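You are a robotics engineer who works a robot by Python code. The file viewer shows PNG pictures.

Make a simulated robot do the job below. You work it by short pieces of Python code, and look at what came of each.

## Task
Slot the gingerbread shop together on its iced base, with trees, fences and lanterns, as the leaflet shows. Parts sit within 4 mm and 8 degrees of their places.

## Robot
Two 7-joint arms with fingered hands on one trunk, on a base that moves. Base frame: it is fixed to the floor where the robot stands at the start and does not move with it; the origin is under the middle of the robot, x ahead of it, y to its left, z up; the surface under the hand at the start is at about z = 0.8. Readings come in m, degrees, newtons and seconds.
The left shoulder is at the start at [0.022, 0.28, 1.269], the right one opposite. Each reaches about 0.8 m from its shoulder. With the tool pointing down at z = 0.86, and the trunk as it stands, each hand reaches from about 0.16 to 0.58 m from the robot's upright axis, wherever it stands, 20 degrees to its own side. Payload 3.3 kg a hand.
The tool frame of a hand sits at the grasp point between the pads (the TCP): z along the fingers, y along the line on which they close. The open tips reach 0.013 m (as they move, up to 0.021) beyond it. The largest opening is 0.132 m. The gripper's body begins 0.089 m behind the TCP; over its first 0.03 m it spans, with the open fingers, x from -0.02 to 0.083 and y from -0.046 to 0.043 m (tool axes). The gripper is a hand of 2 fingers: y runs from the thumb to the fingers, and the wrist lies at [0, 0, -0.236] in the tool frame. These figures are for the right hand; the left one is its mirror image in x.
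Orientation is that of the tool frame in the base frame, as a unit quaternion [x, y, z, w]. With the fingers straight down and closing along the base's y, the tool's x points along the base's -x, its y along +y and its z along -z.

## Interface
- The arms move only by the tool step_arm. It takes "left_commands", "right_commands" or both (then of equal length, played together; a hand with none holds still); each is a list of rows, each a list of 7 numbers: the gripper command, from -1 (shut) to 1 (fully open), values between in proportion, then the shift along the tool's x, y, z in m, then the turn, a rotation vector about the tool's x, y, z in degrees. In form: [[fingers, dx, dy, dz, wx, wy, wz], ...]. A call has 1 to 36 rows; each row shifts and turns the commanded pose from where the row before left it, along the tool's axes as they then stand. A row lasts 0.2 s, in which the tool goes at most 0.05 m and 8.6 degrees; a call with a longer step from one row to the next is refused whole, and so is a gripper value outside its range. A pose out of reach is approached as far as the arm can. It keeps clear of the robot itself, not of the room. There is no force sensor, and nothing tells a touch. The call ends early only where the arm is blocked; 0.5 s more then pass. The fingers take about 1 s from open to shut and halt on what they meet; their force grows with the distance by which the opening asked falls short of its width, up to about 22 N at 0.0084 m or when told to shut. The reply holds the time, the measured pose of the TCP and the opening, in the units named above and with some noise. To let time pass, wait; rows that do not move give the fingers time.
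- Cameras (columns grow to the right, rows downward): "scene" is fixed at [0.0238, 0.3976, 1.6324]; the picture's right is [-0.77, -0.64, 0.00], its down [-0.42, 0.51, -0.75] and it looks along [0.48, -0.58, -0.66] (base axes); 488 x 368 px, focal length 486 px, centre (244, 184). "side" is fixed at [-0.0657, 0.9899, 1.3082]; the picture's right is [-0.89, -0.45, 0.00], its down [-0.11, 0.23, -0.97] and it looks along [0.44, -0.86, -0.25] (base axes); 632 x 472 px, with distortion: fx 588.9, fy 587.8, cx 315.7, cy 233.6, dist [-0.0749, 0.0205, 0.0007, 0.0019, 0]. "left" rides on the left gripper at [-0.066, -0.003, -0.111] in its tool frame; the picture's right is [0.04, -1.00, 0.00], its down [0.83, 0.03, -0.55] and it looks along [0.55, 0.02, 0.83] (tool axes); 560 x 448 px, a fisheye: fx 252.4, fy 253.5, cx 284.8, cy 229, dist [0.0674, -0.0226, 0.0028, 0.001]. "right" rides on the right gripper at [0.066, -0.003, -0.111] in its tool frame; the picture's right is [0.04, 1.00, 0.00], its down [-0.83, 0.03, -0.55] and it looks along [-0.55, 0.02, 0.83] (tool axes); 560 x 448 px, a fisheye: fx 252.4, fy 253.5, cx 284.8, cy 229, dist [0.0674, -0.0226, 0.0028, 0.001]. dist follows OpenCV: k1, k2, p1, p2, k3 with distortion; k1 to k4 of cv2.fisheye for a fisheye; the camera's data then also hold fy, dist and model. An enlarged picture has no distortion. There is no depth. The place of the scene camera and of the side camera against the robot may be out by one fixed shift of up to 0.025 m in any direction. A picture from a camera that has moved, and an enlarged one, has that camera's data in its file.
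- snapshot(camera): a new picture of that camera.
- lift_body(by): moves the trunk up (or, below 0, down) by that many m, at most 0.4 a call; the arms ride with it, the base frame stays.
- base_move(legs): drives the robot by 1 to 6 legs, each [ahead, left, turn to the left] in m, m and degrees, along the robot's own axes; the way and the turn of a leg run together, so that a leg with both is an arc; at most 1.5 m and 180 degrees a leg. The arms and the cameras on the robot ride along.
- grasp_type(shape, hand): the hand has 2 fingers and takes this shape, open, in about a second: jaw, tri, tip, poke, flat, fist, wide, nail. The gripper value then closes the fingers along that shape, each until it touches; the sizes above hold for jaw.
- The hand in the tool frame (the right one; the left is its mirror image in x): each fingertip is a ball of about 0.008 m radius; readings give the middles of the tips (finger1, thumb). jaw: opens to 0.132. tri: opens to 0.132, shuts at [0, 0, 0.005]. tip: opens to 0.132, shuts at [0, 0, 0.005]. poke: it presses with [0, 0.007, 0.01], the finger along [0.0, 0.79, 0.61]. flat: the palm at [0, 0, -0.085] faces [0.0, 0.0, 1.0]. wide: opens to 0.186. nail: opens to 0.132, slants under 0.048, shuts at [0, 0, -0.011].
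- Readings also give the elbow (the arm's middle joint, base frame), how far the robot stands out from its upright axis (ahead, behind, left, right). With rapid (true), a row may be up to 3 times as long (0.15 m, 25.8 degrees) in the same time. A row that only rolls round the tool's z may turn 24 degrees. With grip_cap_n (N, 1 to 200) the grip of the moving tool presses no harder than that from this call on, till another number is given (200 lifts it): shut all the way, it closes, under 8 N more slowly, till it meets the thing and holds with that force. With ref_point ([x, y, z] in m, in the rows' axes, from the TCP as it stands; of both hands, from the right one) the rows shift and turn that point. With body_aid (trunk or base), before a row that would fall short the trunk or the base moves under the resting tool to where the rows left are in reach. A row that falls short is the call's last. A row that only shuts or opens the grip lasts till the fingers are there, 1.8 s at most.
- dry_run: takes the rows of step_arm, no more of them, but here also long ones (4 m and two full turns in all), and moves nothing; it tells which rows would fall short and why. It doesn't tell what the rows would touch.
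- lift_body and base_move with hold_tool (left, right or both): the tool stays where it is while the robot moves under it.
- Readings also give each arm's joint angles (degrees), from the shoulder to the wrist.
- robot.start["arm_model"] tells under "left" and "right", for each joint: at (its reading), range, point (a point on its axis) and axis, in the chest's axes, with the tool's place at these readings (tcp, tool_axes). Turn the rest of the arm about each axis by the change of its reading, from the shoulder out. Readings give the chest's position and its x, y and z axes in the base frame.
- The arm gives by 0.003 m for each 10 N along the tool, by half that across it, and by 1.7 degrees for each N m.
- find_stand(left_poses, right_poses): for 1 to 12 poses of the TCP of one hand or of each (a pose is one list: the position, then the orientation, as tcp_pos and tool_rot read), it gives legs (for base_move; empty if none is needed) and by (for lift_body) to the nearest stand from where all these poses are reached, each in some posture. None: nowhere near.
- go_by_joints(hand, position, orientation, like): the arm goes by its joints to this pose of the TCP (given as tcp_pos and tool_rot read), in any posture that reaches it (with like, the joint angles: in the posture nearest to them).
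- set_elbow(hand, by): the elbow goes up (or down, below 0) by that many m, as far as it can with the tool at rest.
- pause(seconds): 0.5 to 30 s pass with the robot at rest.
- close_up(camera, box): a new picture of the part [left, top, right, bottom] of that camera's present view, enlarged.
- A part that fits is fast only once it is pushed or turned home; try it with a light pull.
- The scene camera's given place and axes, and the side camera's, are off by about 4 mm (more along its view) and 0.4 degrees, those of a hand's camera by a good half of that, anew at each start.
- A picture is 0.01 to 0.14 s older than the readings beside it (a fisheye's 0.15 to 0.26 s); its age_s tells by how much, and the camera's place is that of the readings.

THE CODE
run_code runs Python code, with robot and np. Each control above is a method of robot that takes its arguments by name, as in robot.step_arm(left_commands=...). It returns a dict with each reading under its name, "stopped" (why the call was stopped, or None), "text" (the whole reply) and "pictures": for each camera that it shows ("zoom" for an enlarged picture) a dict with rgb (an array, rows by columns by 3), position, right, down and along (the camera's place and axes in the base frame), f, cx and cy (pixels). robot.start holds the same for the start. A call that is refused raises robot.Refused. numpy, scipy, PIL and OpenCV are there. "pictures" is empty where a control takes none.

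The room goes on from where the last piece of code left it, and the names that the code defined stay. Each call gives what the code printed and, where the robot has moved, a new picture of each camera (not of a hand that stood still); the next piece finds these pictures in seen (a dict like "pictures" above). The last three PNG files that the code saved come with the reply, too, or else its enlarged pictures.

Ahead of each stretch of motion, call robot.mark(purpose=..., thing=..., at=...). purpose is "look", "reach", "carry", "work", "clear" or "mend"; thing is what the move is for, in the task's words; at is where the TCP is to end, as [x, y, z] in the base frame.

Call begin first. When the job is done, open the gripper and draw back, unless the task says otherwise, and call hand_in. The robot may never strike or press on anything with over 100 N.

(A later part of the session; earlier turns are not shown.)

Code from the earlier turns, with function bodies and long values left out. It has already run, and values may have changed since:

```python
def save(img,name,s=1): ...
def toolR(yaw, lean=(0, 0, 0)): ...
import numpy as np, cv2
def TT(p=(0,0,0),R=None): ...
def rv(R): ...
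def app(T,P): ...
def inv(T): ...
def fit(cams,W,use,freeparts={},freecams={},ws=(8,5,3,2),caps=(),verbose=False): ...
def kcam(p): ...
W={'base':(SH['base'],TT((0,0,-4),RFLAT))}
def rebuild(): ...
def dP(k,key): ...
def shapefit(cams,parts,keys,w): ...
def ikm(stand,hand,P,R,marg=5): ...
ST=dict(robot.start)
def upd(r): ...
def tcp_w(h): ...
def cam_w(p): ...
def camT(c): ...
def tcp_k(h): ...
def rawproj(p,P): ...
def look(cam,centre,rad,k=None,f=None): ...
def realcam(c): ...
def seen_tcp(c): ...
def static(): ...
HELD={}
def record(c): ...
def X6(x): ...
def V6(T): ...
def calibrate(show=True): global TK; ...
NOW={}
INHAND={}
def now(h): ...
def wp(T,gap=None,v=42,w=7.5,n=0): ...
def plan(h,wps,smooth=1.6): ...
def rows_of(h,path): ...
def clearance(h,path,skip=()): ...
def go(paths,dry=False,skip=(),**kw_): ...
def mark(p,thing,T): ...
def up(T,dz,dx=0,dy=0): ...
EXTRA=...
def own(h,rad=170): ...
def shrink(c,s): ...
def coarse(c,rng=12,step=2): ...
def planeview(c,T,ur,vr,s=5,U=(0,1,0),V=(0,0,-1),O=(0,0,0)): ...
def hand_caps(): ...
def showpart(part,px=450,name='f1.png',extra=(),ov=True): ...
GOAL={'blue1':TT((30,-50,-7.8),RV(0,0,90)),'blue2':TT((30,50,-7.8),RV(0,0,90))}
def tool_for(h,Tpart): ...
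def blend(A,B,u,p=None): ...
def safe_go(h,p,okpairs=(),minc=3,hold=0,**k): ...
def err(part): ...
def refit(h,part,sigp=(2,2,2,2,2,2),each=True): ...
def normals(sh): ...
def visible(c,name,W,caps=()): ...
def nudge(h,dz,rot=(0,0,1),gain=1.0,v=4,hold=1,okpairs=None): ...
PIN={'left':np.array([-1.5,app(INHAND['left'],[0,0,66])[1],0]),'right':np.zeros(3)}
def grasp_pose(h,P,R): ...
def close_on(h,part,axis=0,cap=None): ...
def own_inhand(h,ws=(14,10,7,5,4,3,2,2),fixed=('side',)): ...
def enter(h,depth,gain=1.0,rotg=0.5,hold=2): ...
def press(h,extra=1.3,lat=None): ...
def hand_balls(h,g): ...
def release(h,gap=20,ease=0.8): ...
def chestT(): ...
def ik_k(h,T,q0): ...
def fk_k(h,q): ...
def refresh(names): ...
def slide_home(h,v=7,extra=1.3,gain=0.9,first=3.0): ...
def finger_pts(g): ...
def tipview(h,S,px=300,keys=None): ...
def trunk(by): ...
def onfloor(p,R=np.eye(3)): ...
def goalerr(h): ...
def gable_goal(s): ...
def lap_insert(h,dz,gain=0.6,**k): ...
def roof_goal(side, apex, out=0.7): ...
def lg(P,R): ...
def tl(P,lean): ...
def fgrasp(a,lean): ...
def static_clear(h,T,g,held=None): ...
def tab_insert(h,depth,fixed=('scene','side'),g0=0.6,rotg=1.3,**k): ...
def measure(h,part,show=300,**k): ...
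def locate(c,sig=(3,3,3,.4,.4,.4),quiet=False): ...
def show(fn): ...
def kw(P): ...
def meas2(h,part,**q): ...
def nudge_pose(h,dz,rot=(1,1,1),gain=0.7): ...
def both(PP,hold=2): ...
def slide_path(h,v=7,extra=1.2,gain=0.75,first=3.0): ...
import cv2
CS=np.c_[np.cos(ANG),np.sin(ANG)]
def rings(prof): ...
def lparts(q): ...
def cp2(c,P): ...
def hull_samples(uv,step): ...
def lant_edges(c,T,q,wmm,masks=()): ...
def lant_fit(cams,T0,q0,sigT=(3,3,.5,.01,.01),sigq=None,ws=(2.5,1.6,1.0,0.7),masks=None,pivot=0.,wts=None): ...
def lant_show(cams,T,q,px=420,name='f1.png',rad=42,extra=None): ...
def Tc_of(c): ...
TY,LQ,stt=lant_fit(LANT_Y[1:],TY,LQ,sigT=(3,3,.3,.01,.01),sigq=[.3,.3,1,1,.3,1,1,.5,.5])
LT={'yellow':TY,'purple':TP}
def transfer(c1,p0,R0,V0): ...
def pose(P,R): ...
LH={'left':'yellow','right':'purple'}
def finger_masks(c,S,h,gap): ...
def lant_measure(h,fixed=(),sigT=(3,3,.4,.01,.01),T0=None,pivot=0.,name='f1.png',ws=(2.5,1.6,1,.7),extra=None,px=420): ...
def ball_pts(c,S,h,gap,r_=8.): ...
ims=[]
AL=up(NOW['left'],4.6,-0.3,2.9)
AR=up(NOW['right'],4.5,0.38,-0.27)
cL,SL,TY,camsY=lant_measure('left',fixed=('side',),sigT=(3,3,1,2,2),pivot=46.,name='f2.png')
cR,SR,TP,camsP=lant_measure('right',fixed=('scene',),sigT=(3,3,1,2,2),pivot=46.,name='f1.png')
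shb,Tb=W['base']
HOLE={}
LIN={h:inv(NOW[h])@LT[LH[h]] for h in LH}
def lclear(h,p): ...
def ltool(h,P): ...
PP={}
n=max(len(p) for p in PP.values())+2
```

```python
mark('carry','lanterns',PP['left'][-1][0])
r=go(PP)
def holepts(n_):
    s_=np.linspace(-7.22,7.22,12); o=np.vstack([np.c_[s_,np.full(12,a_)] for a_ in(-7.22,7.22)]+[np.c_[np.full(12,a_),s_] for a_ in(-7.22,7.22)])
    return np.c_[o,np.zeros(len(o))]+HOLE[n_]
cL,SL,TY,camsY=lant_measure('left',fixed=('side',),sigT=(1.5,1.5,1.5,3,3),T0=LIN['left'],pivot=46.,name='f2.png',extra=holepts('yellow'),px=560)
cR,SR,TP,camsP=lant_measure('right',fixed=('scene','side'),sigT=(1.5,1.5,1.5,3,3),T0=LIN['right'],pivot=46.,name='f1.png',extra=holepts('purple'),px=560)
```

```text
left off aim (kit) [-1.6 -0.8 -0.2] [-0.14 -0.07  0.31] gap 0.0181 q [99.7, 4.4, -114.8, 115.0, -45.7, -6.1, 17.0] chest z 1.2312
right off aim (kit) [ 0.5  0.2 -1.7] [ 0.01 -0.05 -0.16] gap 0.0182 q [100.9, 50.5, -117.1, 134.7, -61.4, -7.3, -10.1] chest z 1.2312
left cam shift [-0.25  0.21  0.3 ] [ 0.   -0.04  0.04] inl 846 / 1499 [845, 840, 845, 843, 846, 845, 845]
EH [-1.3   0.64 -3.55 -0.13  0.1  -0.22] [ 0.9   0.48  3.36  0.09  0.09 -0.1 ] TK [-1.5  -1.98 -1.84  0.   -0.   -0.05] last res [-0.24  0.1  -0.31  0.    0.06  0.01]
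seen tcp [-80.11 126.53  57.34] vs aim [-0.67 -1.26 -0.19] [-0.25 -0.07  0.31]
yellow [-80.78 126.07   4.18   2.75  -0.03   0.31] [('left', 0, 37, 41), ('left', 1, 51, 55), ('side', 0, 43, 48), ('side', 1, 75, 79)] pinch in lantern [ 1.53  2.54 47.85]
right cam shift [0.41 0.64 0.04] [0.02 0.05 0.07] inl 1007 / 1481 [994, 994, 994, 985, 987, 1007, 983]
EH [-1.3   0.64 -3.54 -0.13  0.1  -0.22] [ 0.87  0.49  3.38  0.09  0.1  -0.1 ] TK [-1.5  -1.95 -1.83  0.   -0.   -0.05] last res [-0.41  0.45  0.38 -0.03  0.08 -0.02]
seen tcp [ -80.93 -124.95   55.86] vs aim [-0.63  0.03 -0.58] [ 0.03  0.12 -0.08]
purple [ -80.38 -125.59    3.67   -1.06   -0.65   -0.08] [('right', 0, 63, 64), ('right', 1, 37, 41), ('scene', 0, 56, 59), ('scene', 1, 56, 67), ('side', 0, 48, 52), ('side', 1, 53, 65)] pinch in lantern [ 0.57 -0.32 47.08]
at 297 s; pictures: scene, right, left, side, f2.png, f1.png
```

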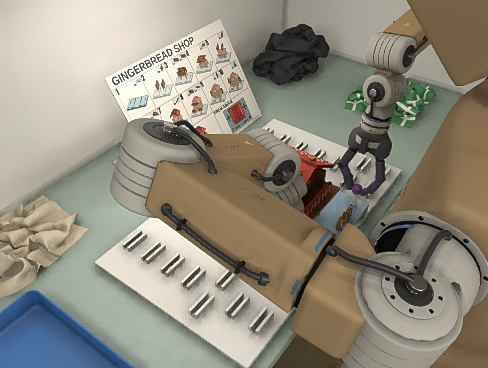

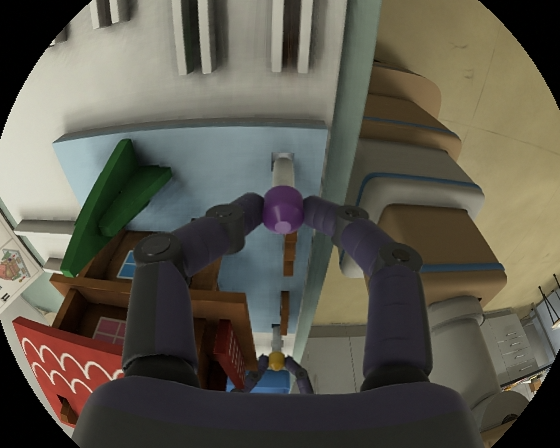

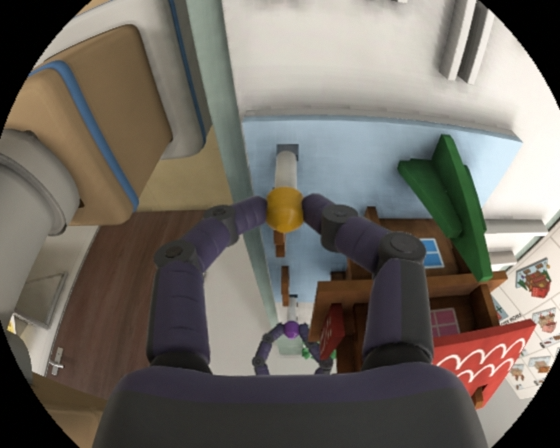

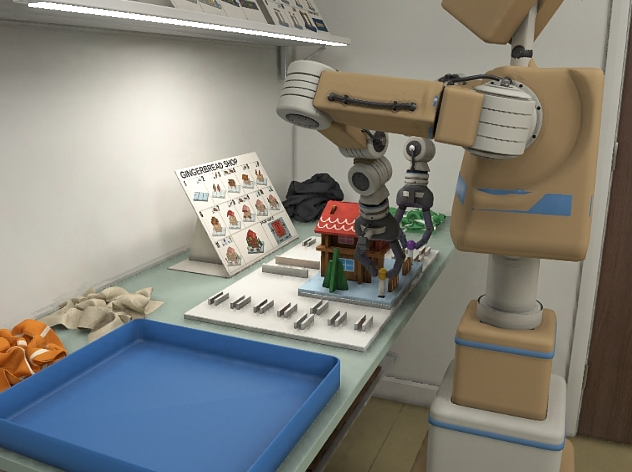

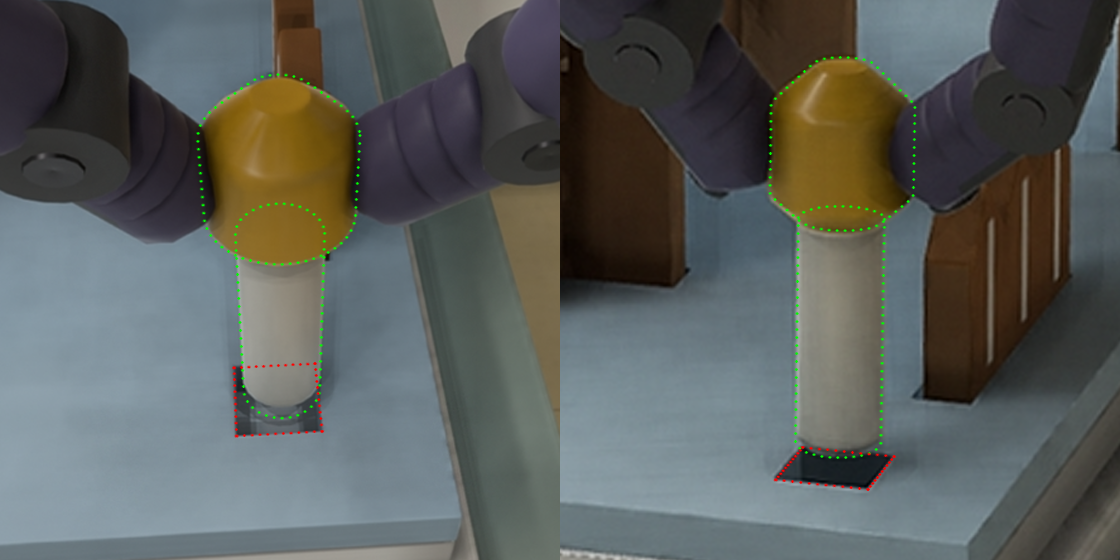

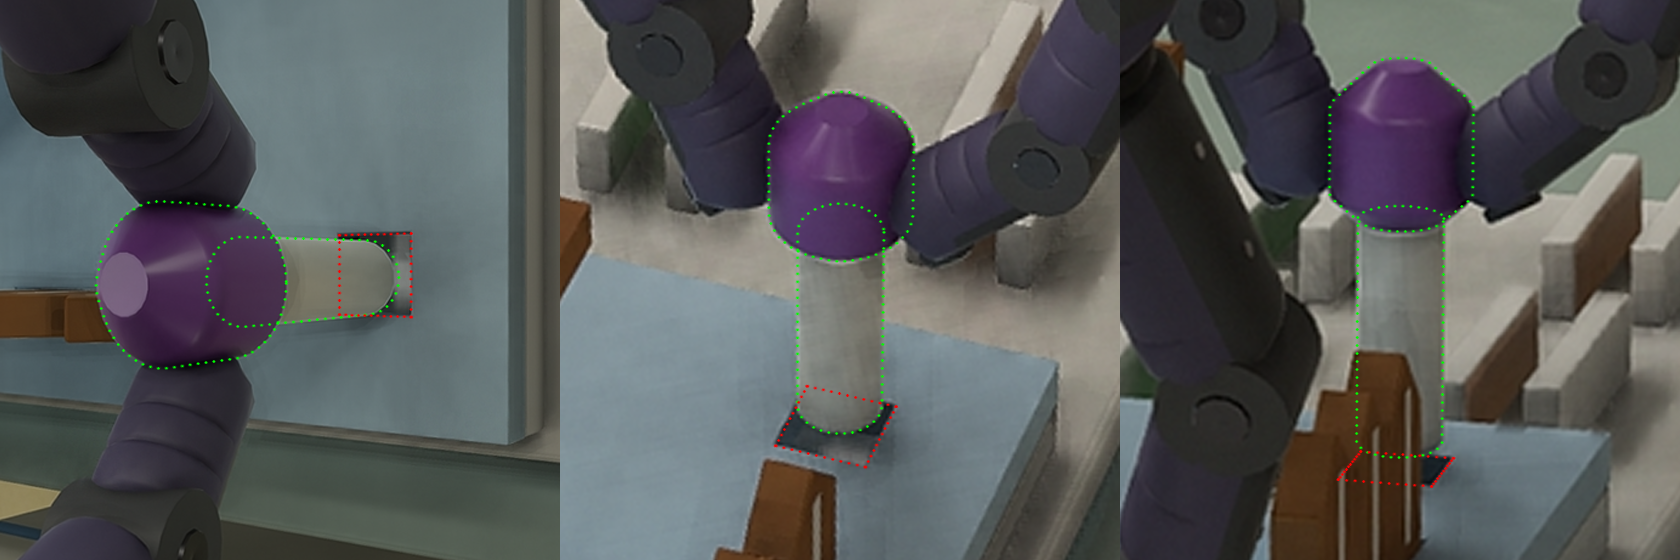

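```python
q0=LQ.copy(); q0[1]=1.4
def cross_look(h,c0,T):
    c=look(h,app(T,[0,0,25]),55); transfer(c,c0['p'],c0['R'],c0['V']); return c
oY=cross_look('right',cR,TY); oP=cross_look('left',cL,TP)
mP=[finger_masks(c_,SR,'right',18.2) for c_ in camsP]; mY=[finger_masks(c_,SL,'left',18.1) for c_ in camsY]
TP2,q1,stt=lant_fit(camsP,TP,q0,sigT=(1.5,1.5,1.5,3,3),sigq=[.2,.5,.3,.5,.2,.5,.5,.5,.3],masks=mP,pivot=46.,ws=(1.8,1.2,.8,.6,.6))
print(np.round(V6(TP2),2),np.round(q1,2),stt)
TY2,q2,stt=lant_fit(camsY,TT((0,-1.3,0))@TY,q1,sigT=(1.5,1.5,1.5,3,3),sigq=[.1,.3,.2,.3,.1,.3,.3,.3,.2],masks=mY,pivot=46.,ws=(1.8,1.2,.8,.6,.6))
print(np.round(V6(TY2),2),np.round(q2,2),stt)
lant_show(camsY+[oY],TY2,q2,name='f2.png',extra=holepts('yellow'),px=560,rad=36)
lant_show(camsP[:2]+[oP],TP2,q1,name='f1.png',extra=holepts('purple'),px=560,rad=36)
```

```text
transfer changes [0.39 0.6  0.04] [0.02 0.05 0.07]
transfer changes [-0.23  0.18  0.27] [ 0.   -0.04  0.04]
[ -80.49 -125.03    3.58   -0.29   -0.47   -0.08] [ 6.54  1.28 35.67 39.76 10.66 53.5  59.31  4.52  6.34] [('right', 0, 59, 59), ('right', 1, 47, 48), ('scene', 0, 55, 59), ('scene', 1, 56, 59), ('side', 0, 53, 55), ('side', 1, 54, 65)]
[-80.64 125.     4.65   0.76  -0.34   0.32] [ 6.51  1.69 35.44 39.88 10.64 53.51 59.07  4.47  6.44] [('left', 0, 53, 54), ('left', 1, 51, 51), ('side', 0, 40, 47), ('side', 1, 84, 84)]
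at 297 s; pictures: f2.png, f1.png
```

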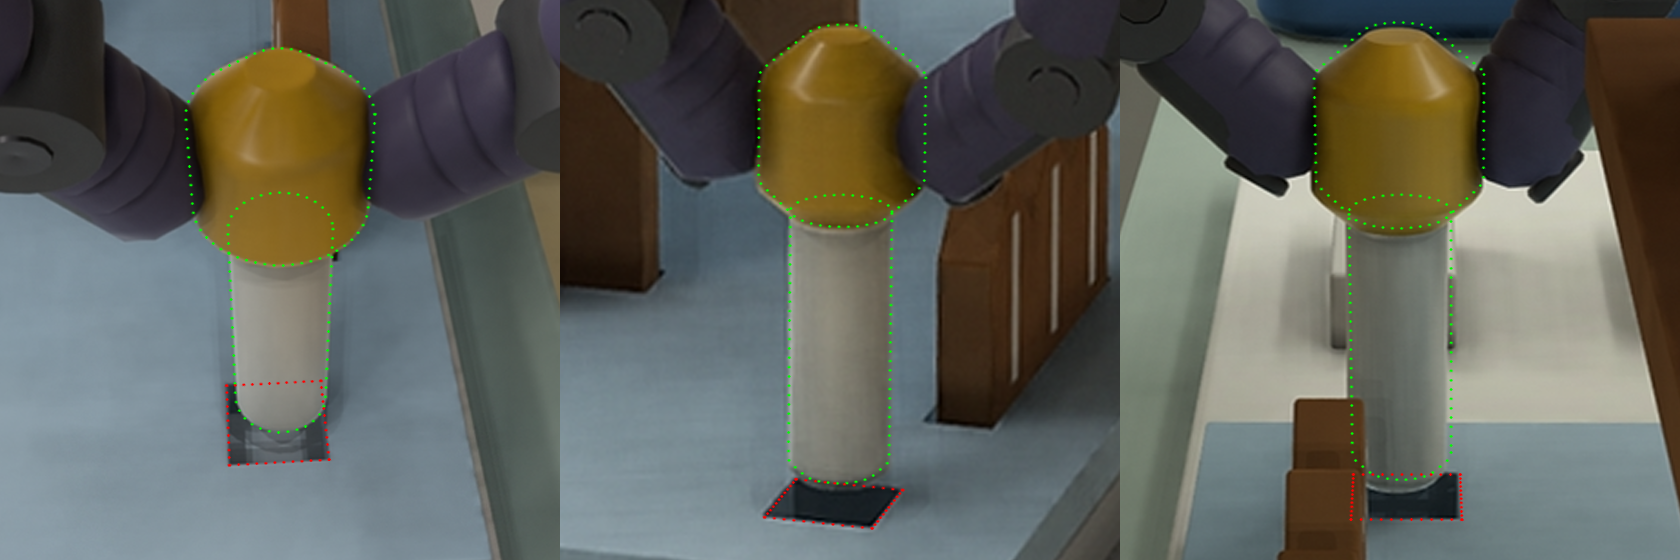

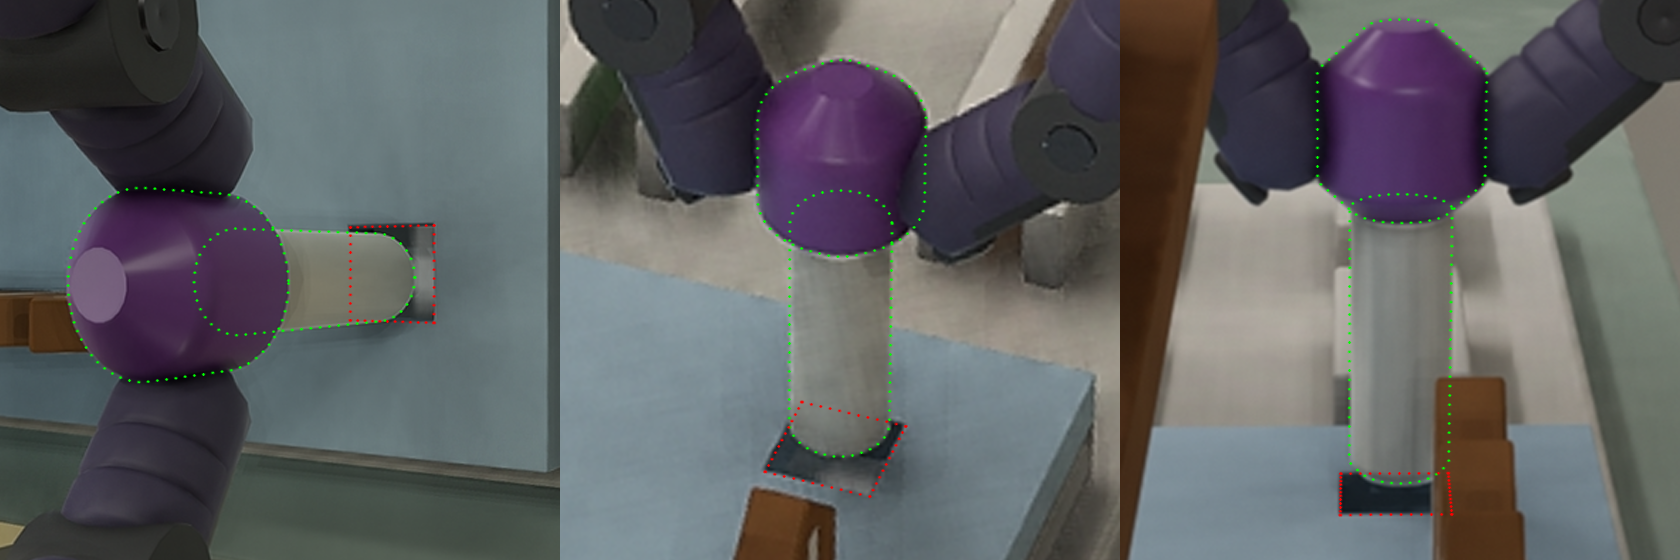

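```python
LQ=(q1+q2)/2; LT['yellow']=TT((0,-.4,-.5))@TY2; LT['purple']=TP2
LIN={h:inv(NOW[h])@LT[LH[h]] for h in LH}
PP={}
for h in LH:
    T=LT[LH[h]]; e=HOLE[LH[h]]+[0,0,-7.8]-T[:3,3]; A=up(NOW[h],-1.2,e[0]*.75,e[1]*.75); B=up(NOW[h],e[2]-0.9,e[0]*.75,e[1]*.75); print(h,np.round(e,2))
    PP[h]=[(A,0)]+[(up(A,(e[2]-0.9+1.2)*(i+1)/6),0) for i in range(6)]
mark('work','lanterns',PP['left'][-1][0])
r=both(PP)
cL,SL,TY,camsY=lant_measure('left',fixed=('side',),sigT=(1.5,1.5,1.5,3,3),T0=LIN['left'],pivot=46.,name='f2.png',extra=holepts('yellow'),px=500,ws=(2,1.4,1,.7))
cR,SR,TP,camsP=lant_measure('right',fixed=('scene','side'),sigT=(1.5,1.5,1.5,3,3),T0=LIN['right'],pivot=46.,name='f1.png',extra=holepts('purple'),px=500,ws=(2,1.4,1,.7))
```

```text
left [  0.64   0.4  -11.95]
right [  0.49   0.03 -11.38]
left off aim (kit) [ 0.8 -0.   1.6] [-0.14  0.08 -0.09] gap 0.0182 q [98.0, 4.3, -115.9, 113.7, -45.0, -7.2, 15.4] chest z 1.2313
right off aim (kit) [-0.5  1.  -0. ] [-0.02 -0.16 -0.08] gap 0.0183 q [98.7, 50.1, -117.6, 133.2, -60.4, -9.1, -11.6] chest z 1.2313
left cam shift [-0.17 -0.06  0.12] [-0.    0.03 -0.02] inl 780 / 1425 [780, 754, 780, 770, 768, 776, 772]
EH [-1.31  0.64 -3.53 -0.13  0.1  -0.22] [ 0.87  0.48  3.39  0.09  0.1  -0.1 ] TK [-1.51 -1.95 -1.82  0.    0.   -0.05] last res [-0.16  0.12 -0.02 -0.   -0.03 -0.01]
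seen tcp [-78.68 127.35  45.97] vs aim [0.95 0.52 1.48] [-0.04 -0.04  0.01]
yellow [-79.17 126.03  -6.97   1.7   -0.65   0.33] [('left', 0, 57, 57), ('left', 1, 51, 53), ('side', 0, 53, 55), ('side', 1, 44, 50)] pinch in lantern [ 1.88  2.52 47.63]
right cam shift [ 0.75 -0.73  0.21] [ 0.08 -0.08  0.07] inl 871 / 1300 [865, 868, 867, 871, 864, 870, 851]
EH [-1.31  0.66 -3.55 -0.13  0.1  -0.22] [ 0.86  0.49  3.34  0.09  0.09 -0.1 ] TK [-1.48 -1.97 -1.85  0.   -0.   -0.05] last res [-0.67 -0.38 -0.64 -0.08 -0.01 -0.1 ]
seen tcp [ -80.79 -124.29   44.32] vs aim [-0.23  0.64  0.74] [ 0.09 -0.11  0.01]
purple [ -80.37 -124.47   -7.38   -0.05   -0.4    -0.07] [('right', 0, 68, 68), ('right', 1, 36, 39), ('scene', 0, 56, 56), ('scene', 1, 42, 46), ('side', 0, 51, 54), ('side', 1, 29, 40)] pinch in lantern [ 0.5   0.05 46.59]
at 299 s; pictures: scene, right, left, side, f2.png, f1.png
```

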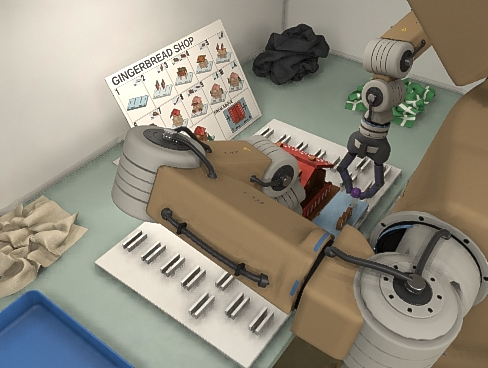

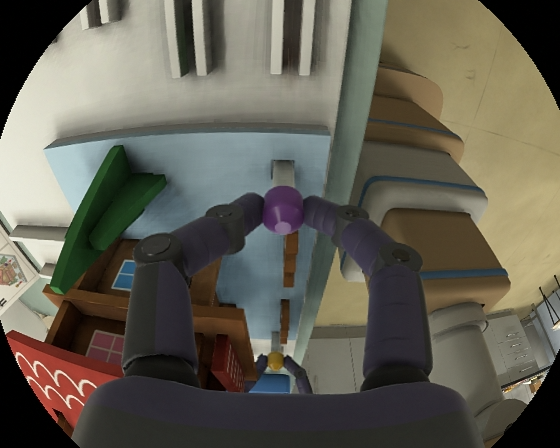

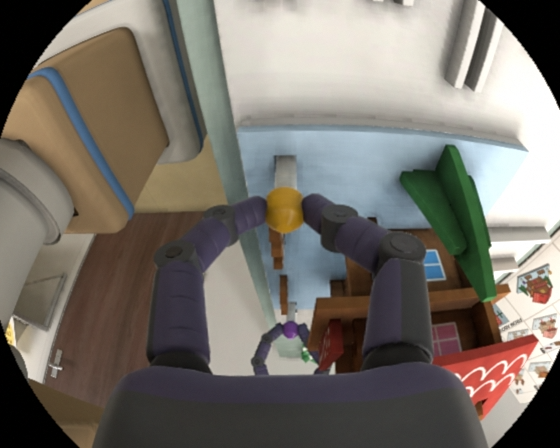

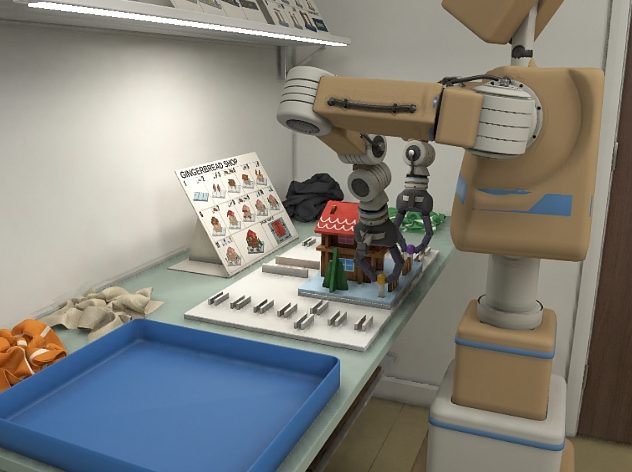

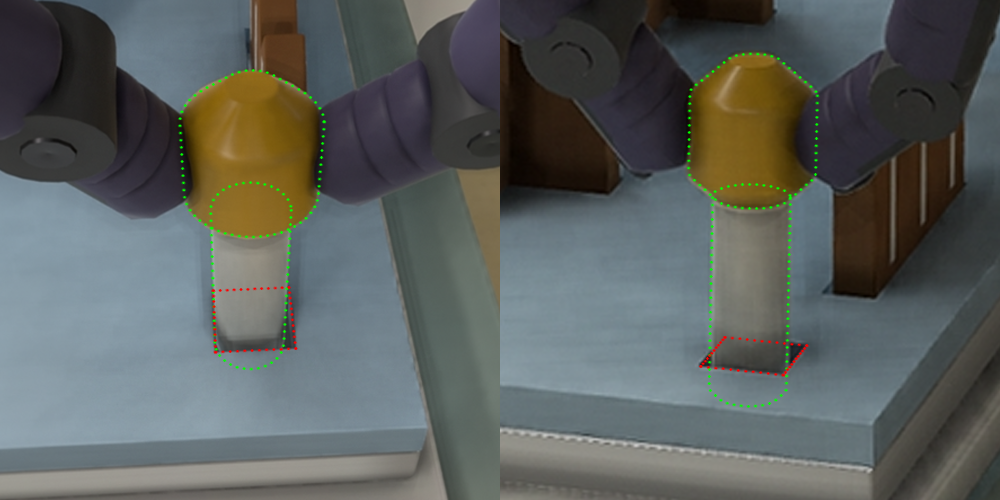

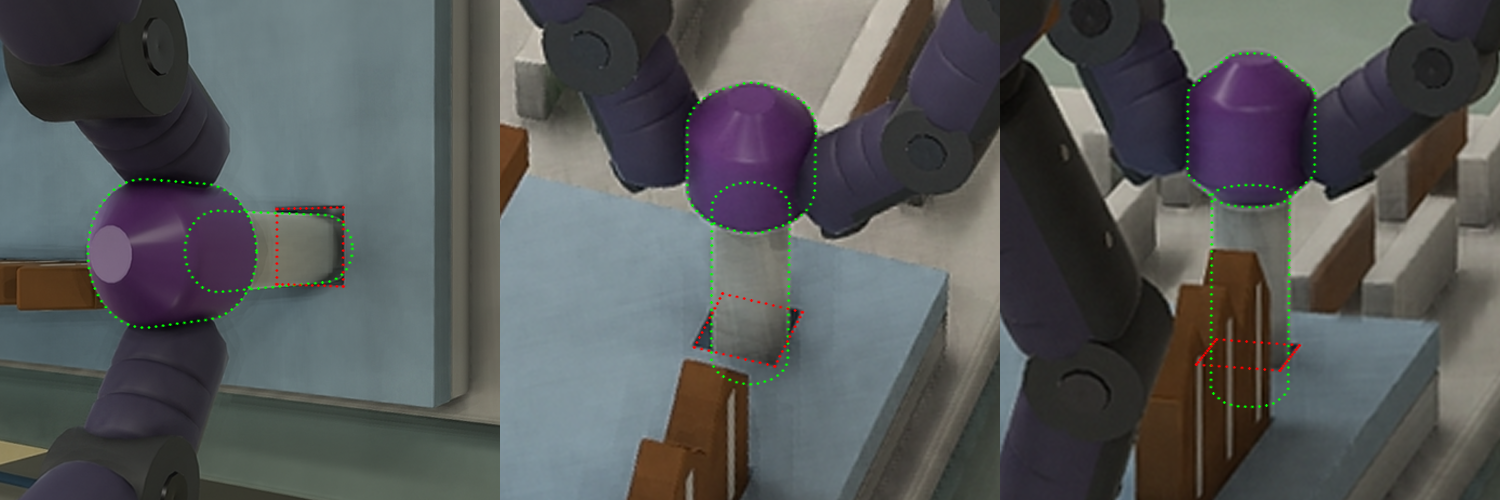

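```python
AL=up(NOW['left'],1.0,-0.4,0); AR=up(NOW['right'],0.5)
FL=pose((-50,290,190),toolR(90,(-15,0,0))); FR=pose((-50,-270,190),toolR(90,(10,0,0)))
mark('clear','lanterns',FL)
r=go({'left':[(AL,16),(AL,26),(AL,38)],'right':[(AR,16),(AR,26),(AR,38)]})
pl_=plan('left',[wp(up(AL,36,0,14),42,v=20),wp(FL,60,v=38)]); pr_=plan('right',[wp(up(AR,36,0,-12),42,v=20),wp(FR,60,v=38)])
cl=[clearance('left',pl_),clearance('right',pr_)]; print(cl); assert min([v[0] for c_ in cl for v in c_.values()]+[99])>3
n=max(len(pl_),len(pr_))+2; pl_+=[pl_[-1]]*(n-len(pl_)); pr_+=[pr_[-1]]*(n-len(pr_))
t_=robot.dry_run(left_commands=rows_of('left',pl_),right_commands=rows_of('right',pr_))['text']; assert 'every row is in reach' in t_,t_
r=go({'left':pl_,'right':pr_})
```

```text
left off aim (kit) [ 0.3 -0.8 -2.7] [ 0.07  0.12 -0.02] gap 0.0378 q [97.8, 4.2, -116.0, 113.6, -45.0, -7.3, 15.3] chest z 1.2312
right off aim (kit) [ 0.4  0.1 -1.2] [-0.1  -0.05 -0.09] gap 0.0385 q [98.6, 50.1, -117.6, 133.2, -60.3, -9.2, -11.6] chest z 1.2312
[{('hand', 'yellow'): (8.3, 0)}, {('hand', 'purple'): (8.8, 0)}]
left off aim (kit) [ 1.5 -0.7 -1.4] [0.21 0.02 0.11] gap 0.0595 q [125.4, 36.9, -112.8, 131.7, -55.5, 17.9, 7.9] chest z 1.2301
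right off aim (kit) [0.2 0.1 0.8] [-0.09  0.18 -0.22] gap 0.06 q [137.3, 70.8, -124.2, 119.7, -84.6, 24.0, -43.1] chest z 1.2301
at 303 s; pictures: scene, right, left, side
```

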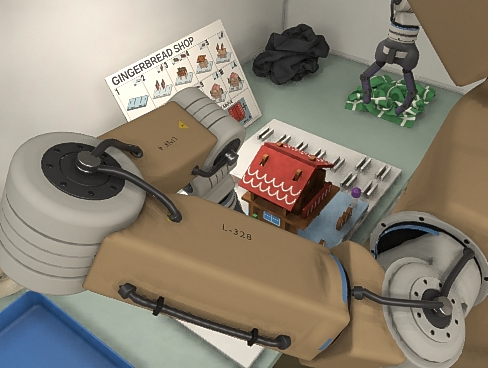

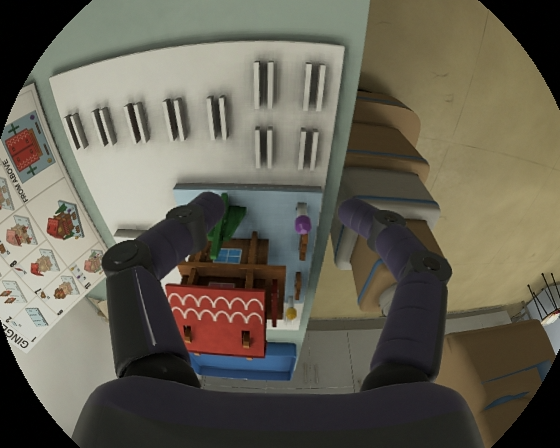

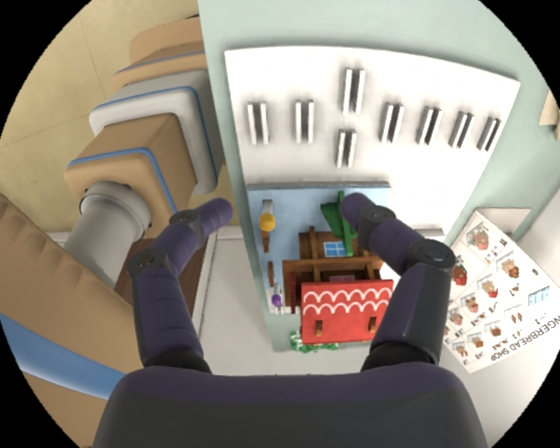

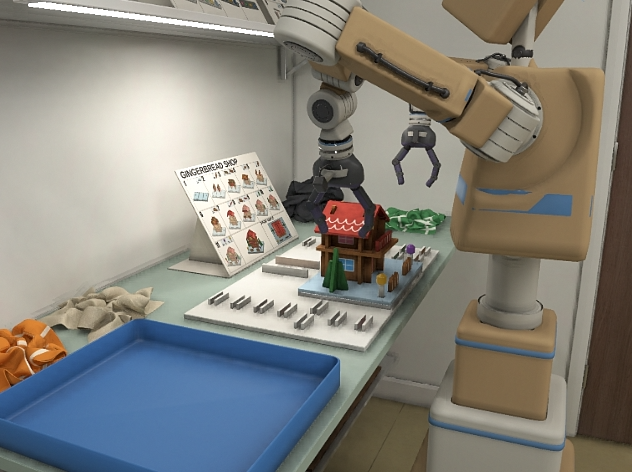

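```python
ctr=np.array([0,0,70.])
FC={}
for h in ('left','right'):
    c=look(h,ctr,215,f=1000); locate(c); FC[h]=c
for f_ in ('scene','side'): FC[f_]=look(f_,ctr,200)
names=[n_ for n_ in W if n_ in GOAL]
print(names)
Wk={k_:v for k_,v in W.items()}
o,st=fit(FC,W,names,{n_:(1,1,1,1,1,1) for n_ in names if n_!='base'},{},ws=(6,4,3,2,2),caps=hand_caps())
for n_ in names:
    T=W[n_][1]; G_=GOAL[n_]; box=W[n_][0].box; cc=box.mean(0)
    print(f'{n_:8s} centre err',np.round(app(T,cc)-app(G_,cc),1),'worst corner',round(float(np.linalg.norm(app(T,box)-app(G_,box),axis=1).max()),1),'rot',np.round(rv(T[:3,:3]@G_[:3,:3].T),1),'inl',sum(v[1] for k_,v in st.items() if k_[1]==n_),'/',sum(v[0] for k_,v in st.items() if k_[1]==n_))
for n_,fx in (('yellow',('side',)),('purple',('side','scene'))):
    T0=TT(HOLE[n_]+[0,0,-7.6]); cams=[cross_look(h,FC[h],T0) for h in ('left','right')]+[look(f_,app(T0,[0,0,28]),48) for f_ in fx]
    T,_,stt=lant_fit(cams,T0,LQ,sigT=(1.5,1.5,1.5,3,3),pivot=30.,ws=(2.5,1.6,1,.7)); print(n_,np.round(V6(T),2),stt)
    lant_show(cams,T,LQ,name='f3.png' if n_=='yellow' else 't.png',px=300,extra=holepts(n_))
from PIL import Image
a_=np.array(Image.open('f3.png').convert('RGB')); b_=np.array(Image.open('t.png').convert('RGB')); save(np.hstack([a_,b_]),'f3.png')
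rs=lambda im,s_=800: cv2.resize(np.ascontiguousarray(im),(s_,s_),interpolation=cv2.INTER_AREA)
save(np.hstack([rs(FC['left']['rgb']),rs(FC['right']['rgb'])]),'f1.png'); save(np.hstack([rs(FC['scene']['rgb']),rs(FC['side']['rgb'])]),'f2.png')
Image.open('f3.png').save('f3.png')
```

```text
left cam shift [-1.18  0.69  0.73] [-0.16 -0.11 -0.01] inl 1614 / 2220 [1609, 1612, 1614, 1608, 1612, 1610, 1611]
right cam shift [0.63 0.32 0.1 ] [ 0.2  -0.03  0.14] inl 1734 / 2160 [1732, 1734]
['pink2', 'blue2', 'treeBL', 'treeAL', 'door', 'pink1', 'blue1', 'gableL', 'fence1', 'fence2', 'treeAR', 'treeBR', 'rail', 'roof1', 'roof2', 'back', 'gableR', 'floor']
pink2    centre err [0.2 0.1 0. ] worst corner 0.9 rot [-0.5  0.  -0.5] inl 295 / 313
blue2    centre err [-0.5  0.4  0. ] worst corner 0.9 rot [-0.2 -0.2  0. ] inl 269 / 326
treeBL   centre err [-0.8  0.6  1.8] worst corner 2.2 rot [-0.   0.1  0.6] inl 309 / 416
treeAL   centre err [ 0.2 -0.5  0.5] worst corner 0.9 rot [ 0.3  0.1 -0.1] inl 284 / 427
door     centre err [ 0.  -0.5  0.1] worst corner 0.7 rot [ 0.2 -0.1  0.1] inl 353 / 484
pink1    centre err [ 0.1 -0.   0.6] worst corner 1.0 rot [-0.2 -0.2 -0.5] inl 270 / 293
blue1    centre err [-0.3 -0.8  0. ] worst corner 1.9 rot [ 0.7  0.7 -0.4] inl 98 / 114
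gableL   centre err [0.  0.6 0.2] worst corner 0.7 rot [ 0.  -0.1  0.1] inl 490 / 569
fence1   centre err [-0.5 -0.4 -0.1] worst corner 0.8 rot [-0.  -0.2  0. ] inl 290 / 509
fence2   centre err [ 0.   0.5 -0.2] worst corner 0.7 rot [-0.2  0.   0. ] inl 368 / 480
treeAR   centre err [0.1 0.4 0.4] worst corner 0.9 rot [-0.2 -0.1 -0.5] inl 104 / 135
treeBR   centre err [ 0.2 -0.   1.6] worst corner 2.0 rot [ 0.4  0.2 -0.8] inl 87 / 90
rail     centre err [-0.1  0.9  0.3] worst corner 1.1 rot [ 0.1 -0.2  0.2] inl 731 / 864
roof1    centre err [ 0.4  0.7 -0.3] worst corner 1.1 rot [-0.   0.  -0.1] inl 1108 / 1150
roof2    centre err [ 1.  -0.7 -0.2] worst corner 1.5 rot [ 0.1 -0.  -0.1] inl 854 / 877
back     centre err [ 0.1  0.4 -0.4] worst corner 1.5 rot [-0.6 -0.3  0.2] inl 122 / 135
gableR   centre err [0.5 0.3 0.4] worst corner 0.9 rot [-0.2 -0.1 -0.2] inl 303 / 351
floor    centre err [ 0.1 -0.1 -0. ] worst corner 0.3 rot [ 0.2 -0.   0. ] inl 1547 / 1723
transfer changes [-1.18  0.69  0.73] [-0.16 -0.11 -0.01]
transfer changes [0.63 0.32 0.1 ] [ 0.2  -0.03  0.14]
yellow [-79.17 125.58  -7.14   0.99  -0.48   0.  ] [('left', 0, 63, 67), ('left', 1, 43, 45), ('right', 0, 57, 66), ('right', 1, 11, 39), ('side', 0, 61, 65), ('side', 1, 52, 61)]
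transfer changes [-1.18  0.69  0.73] [-0.16 -0.11 -0.01]
transfer changes [0.63 0.32 0.1 ] [ 0.2  -0.03  0.14]
purple [ -80.42 -124.45   -7.33    0.79   -0.05    0.  ] [('left', 0, 73, 88), ('left', 1, 37, 55), ('right', 0, 68, 79), ('right', 1, 38, 41), ('side', 0, 88, 90), ('side', 1, 29, 41), ('scene', 0, 83, 89), ('scene', 1, 51, 54)]
at 303 s; pictures: t.png, f1.png, f2.png
```

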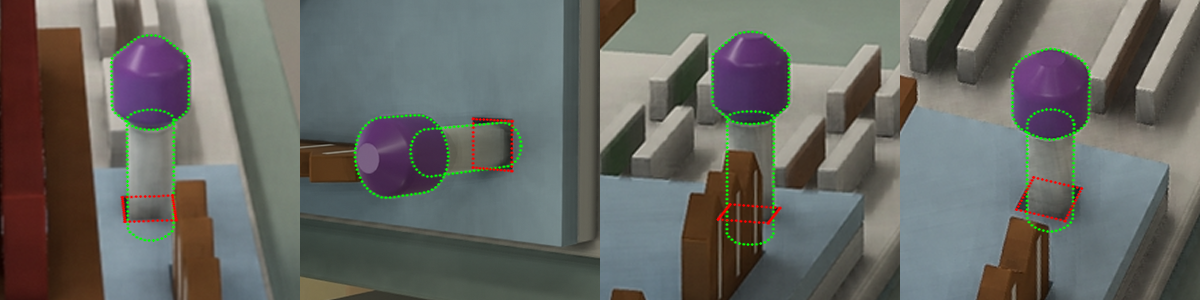

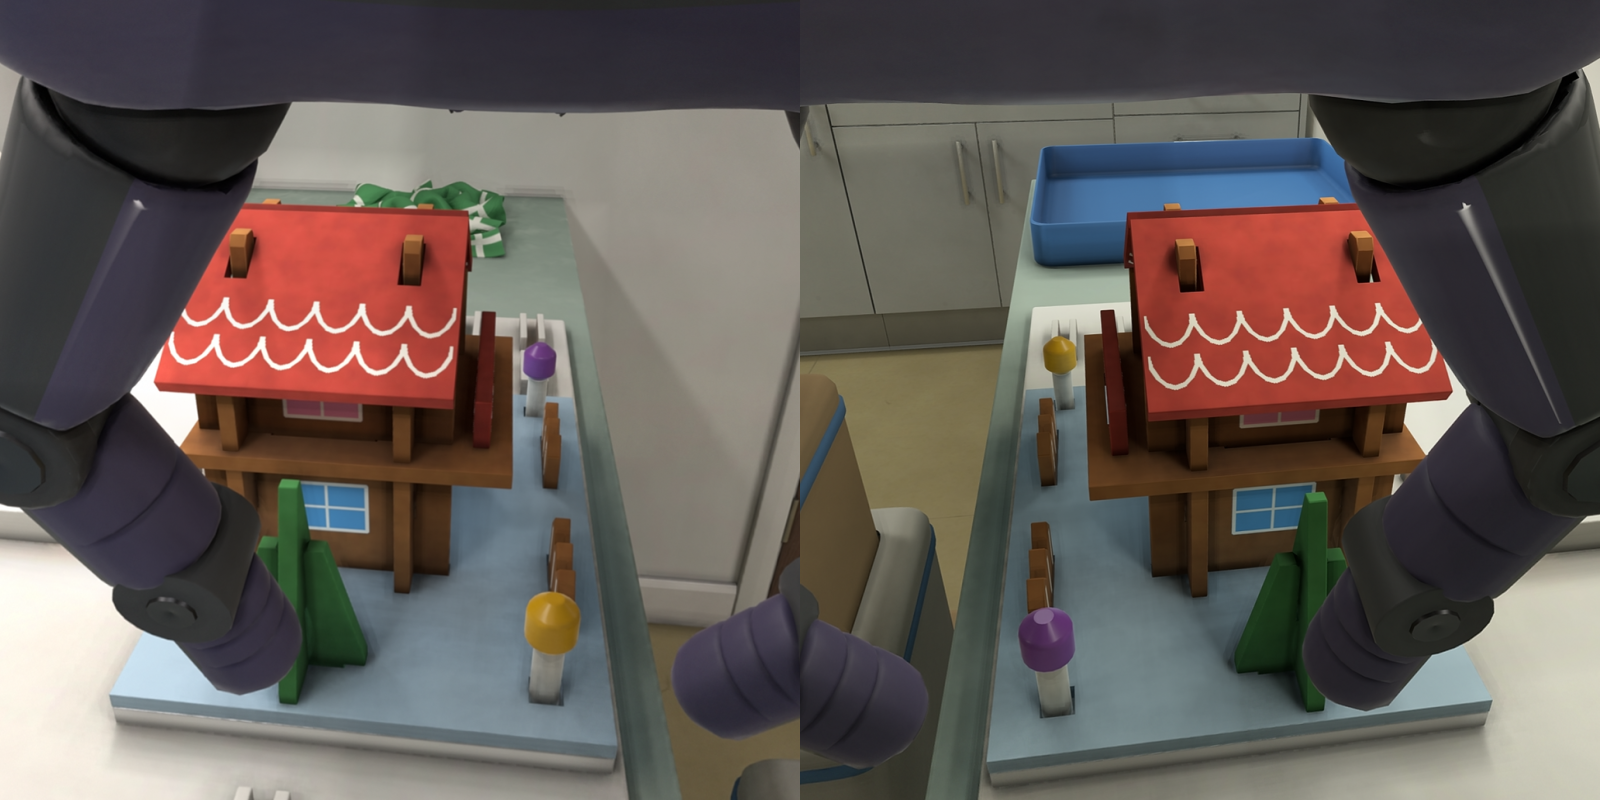

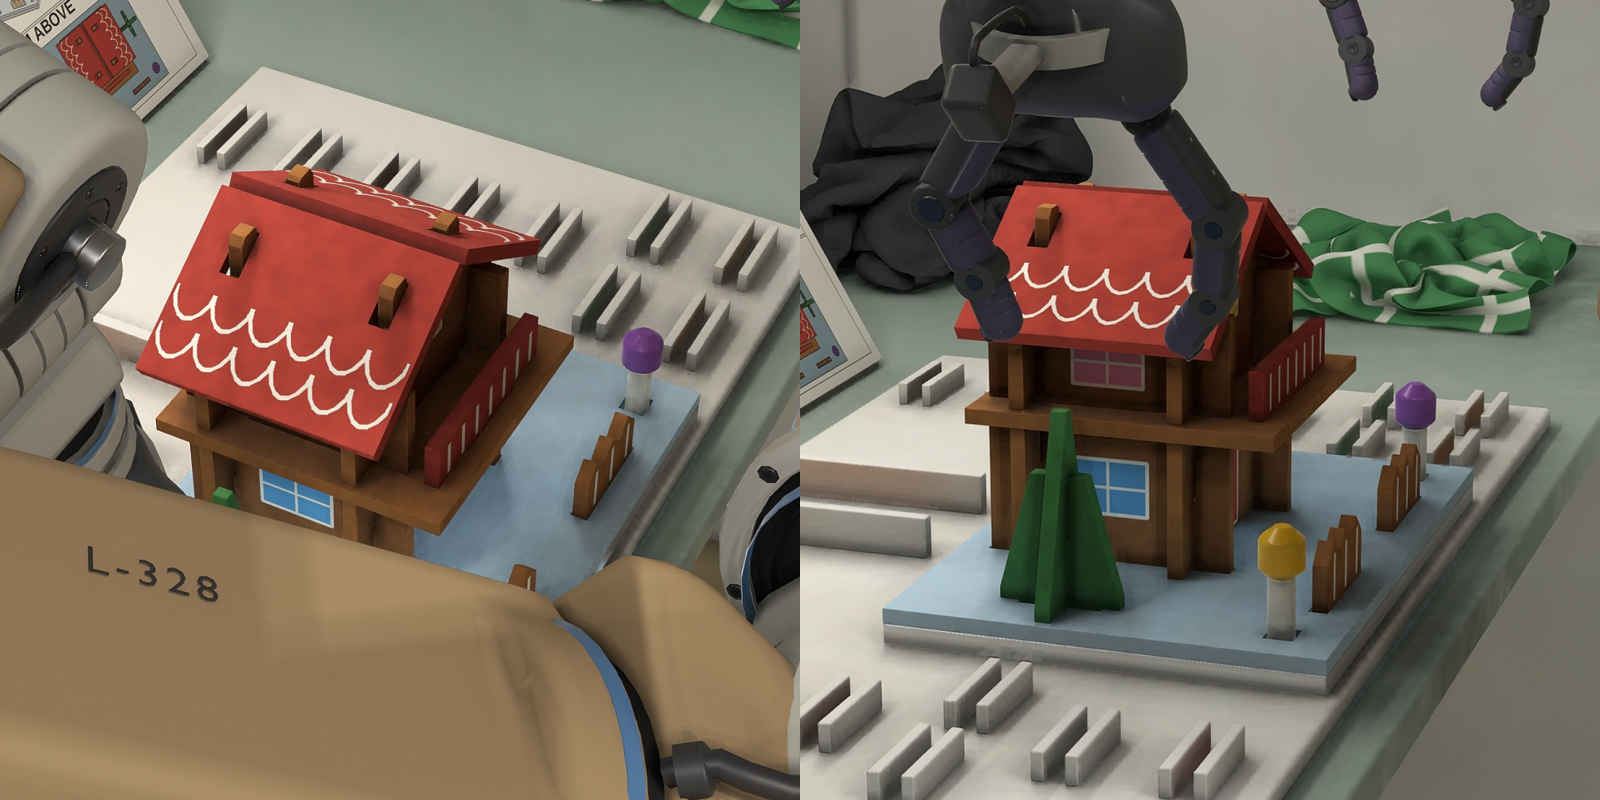

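Request:
hand_in()

```text
Handed in.
```

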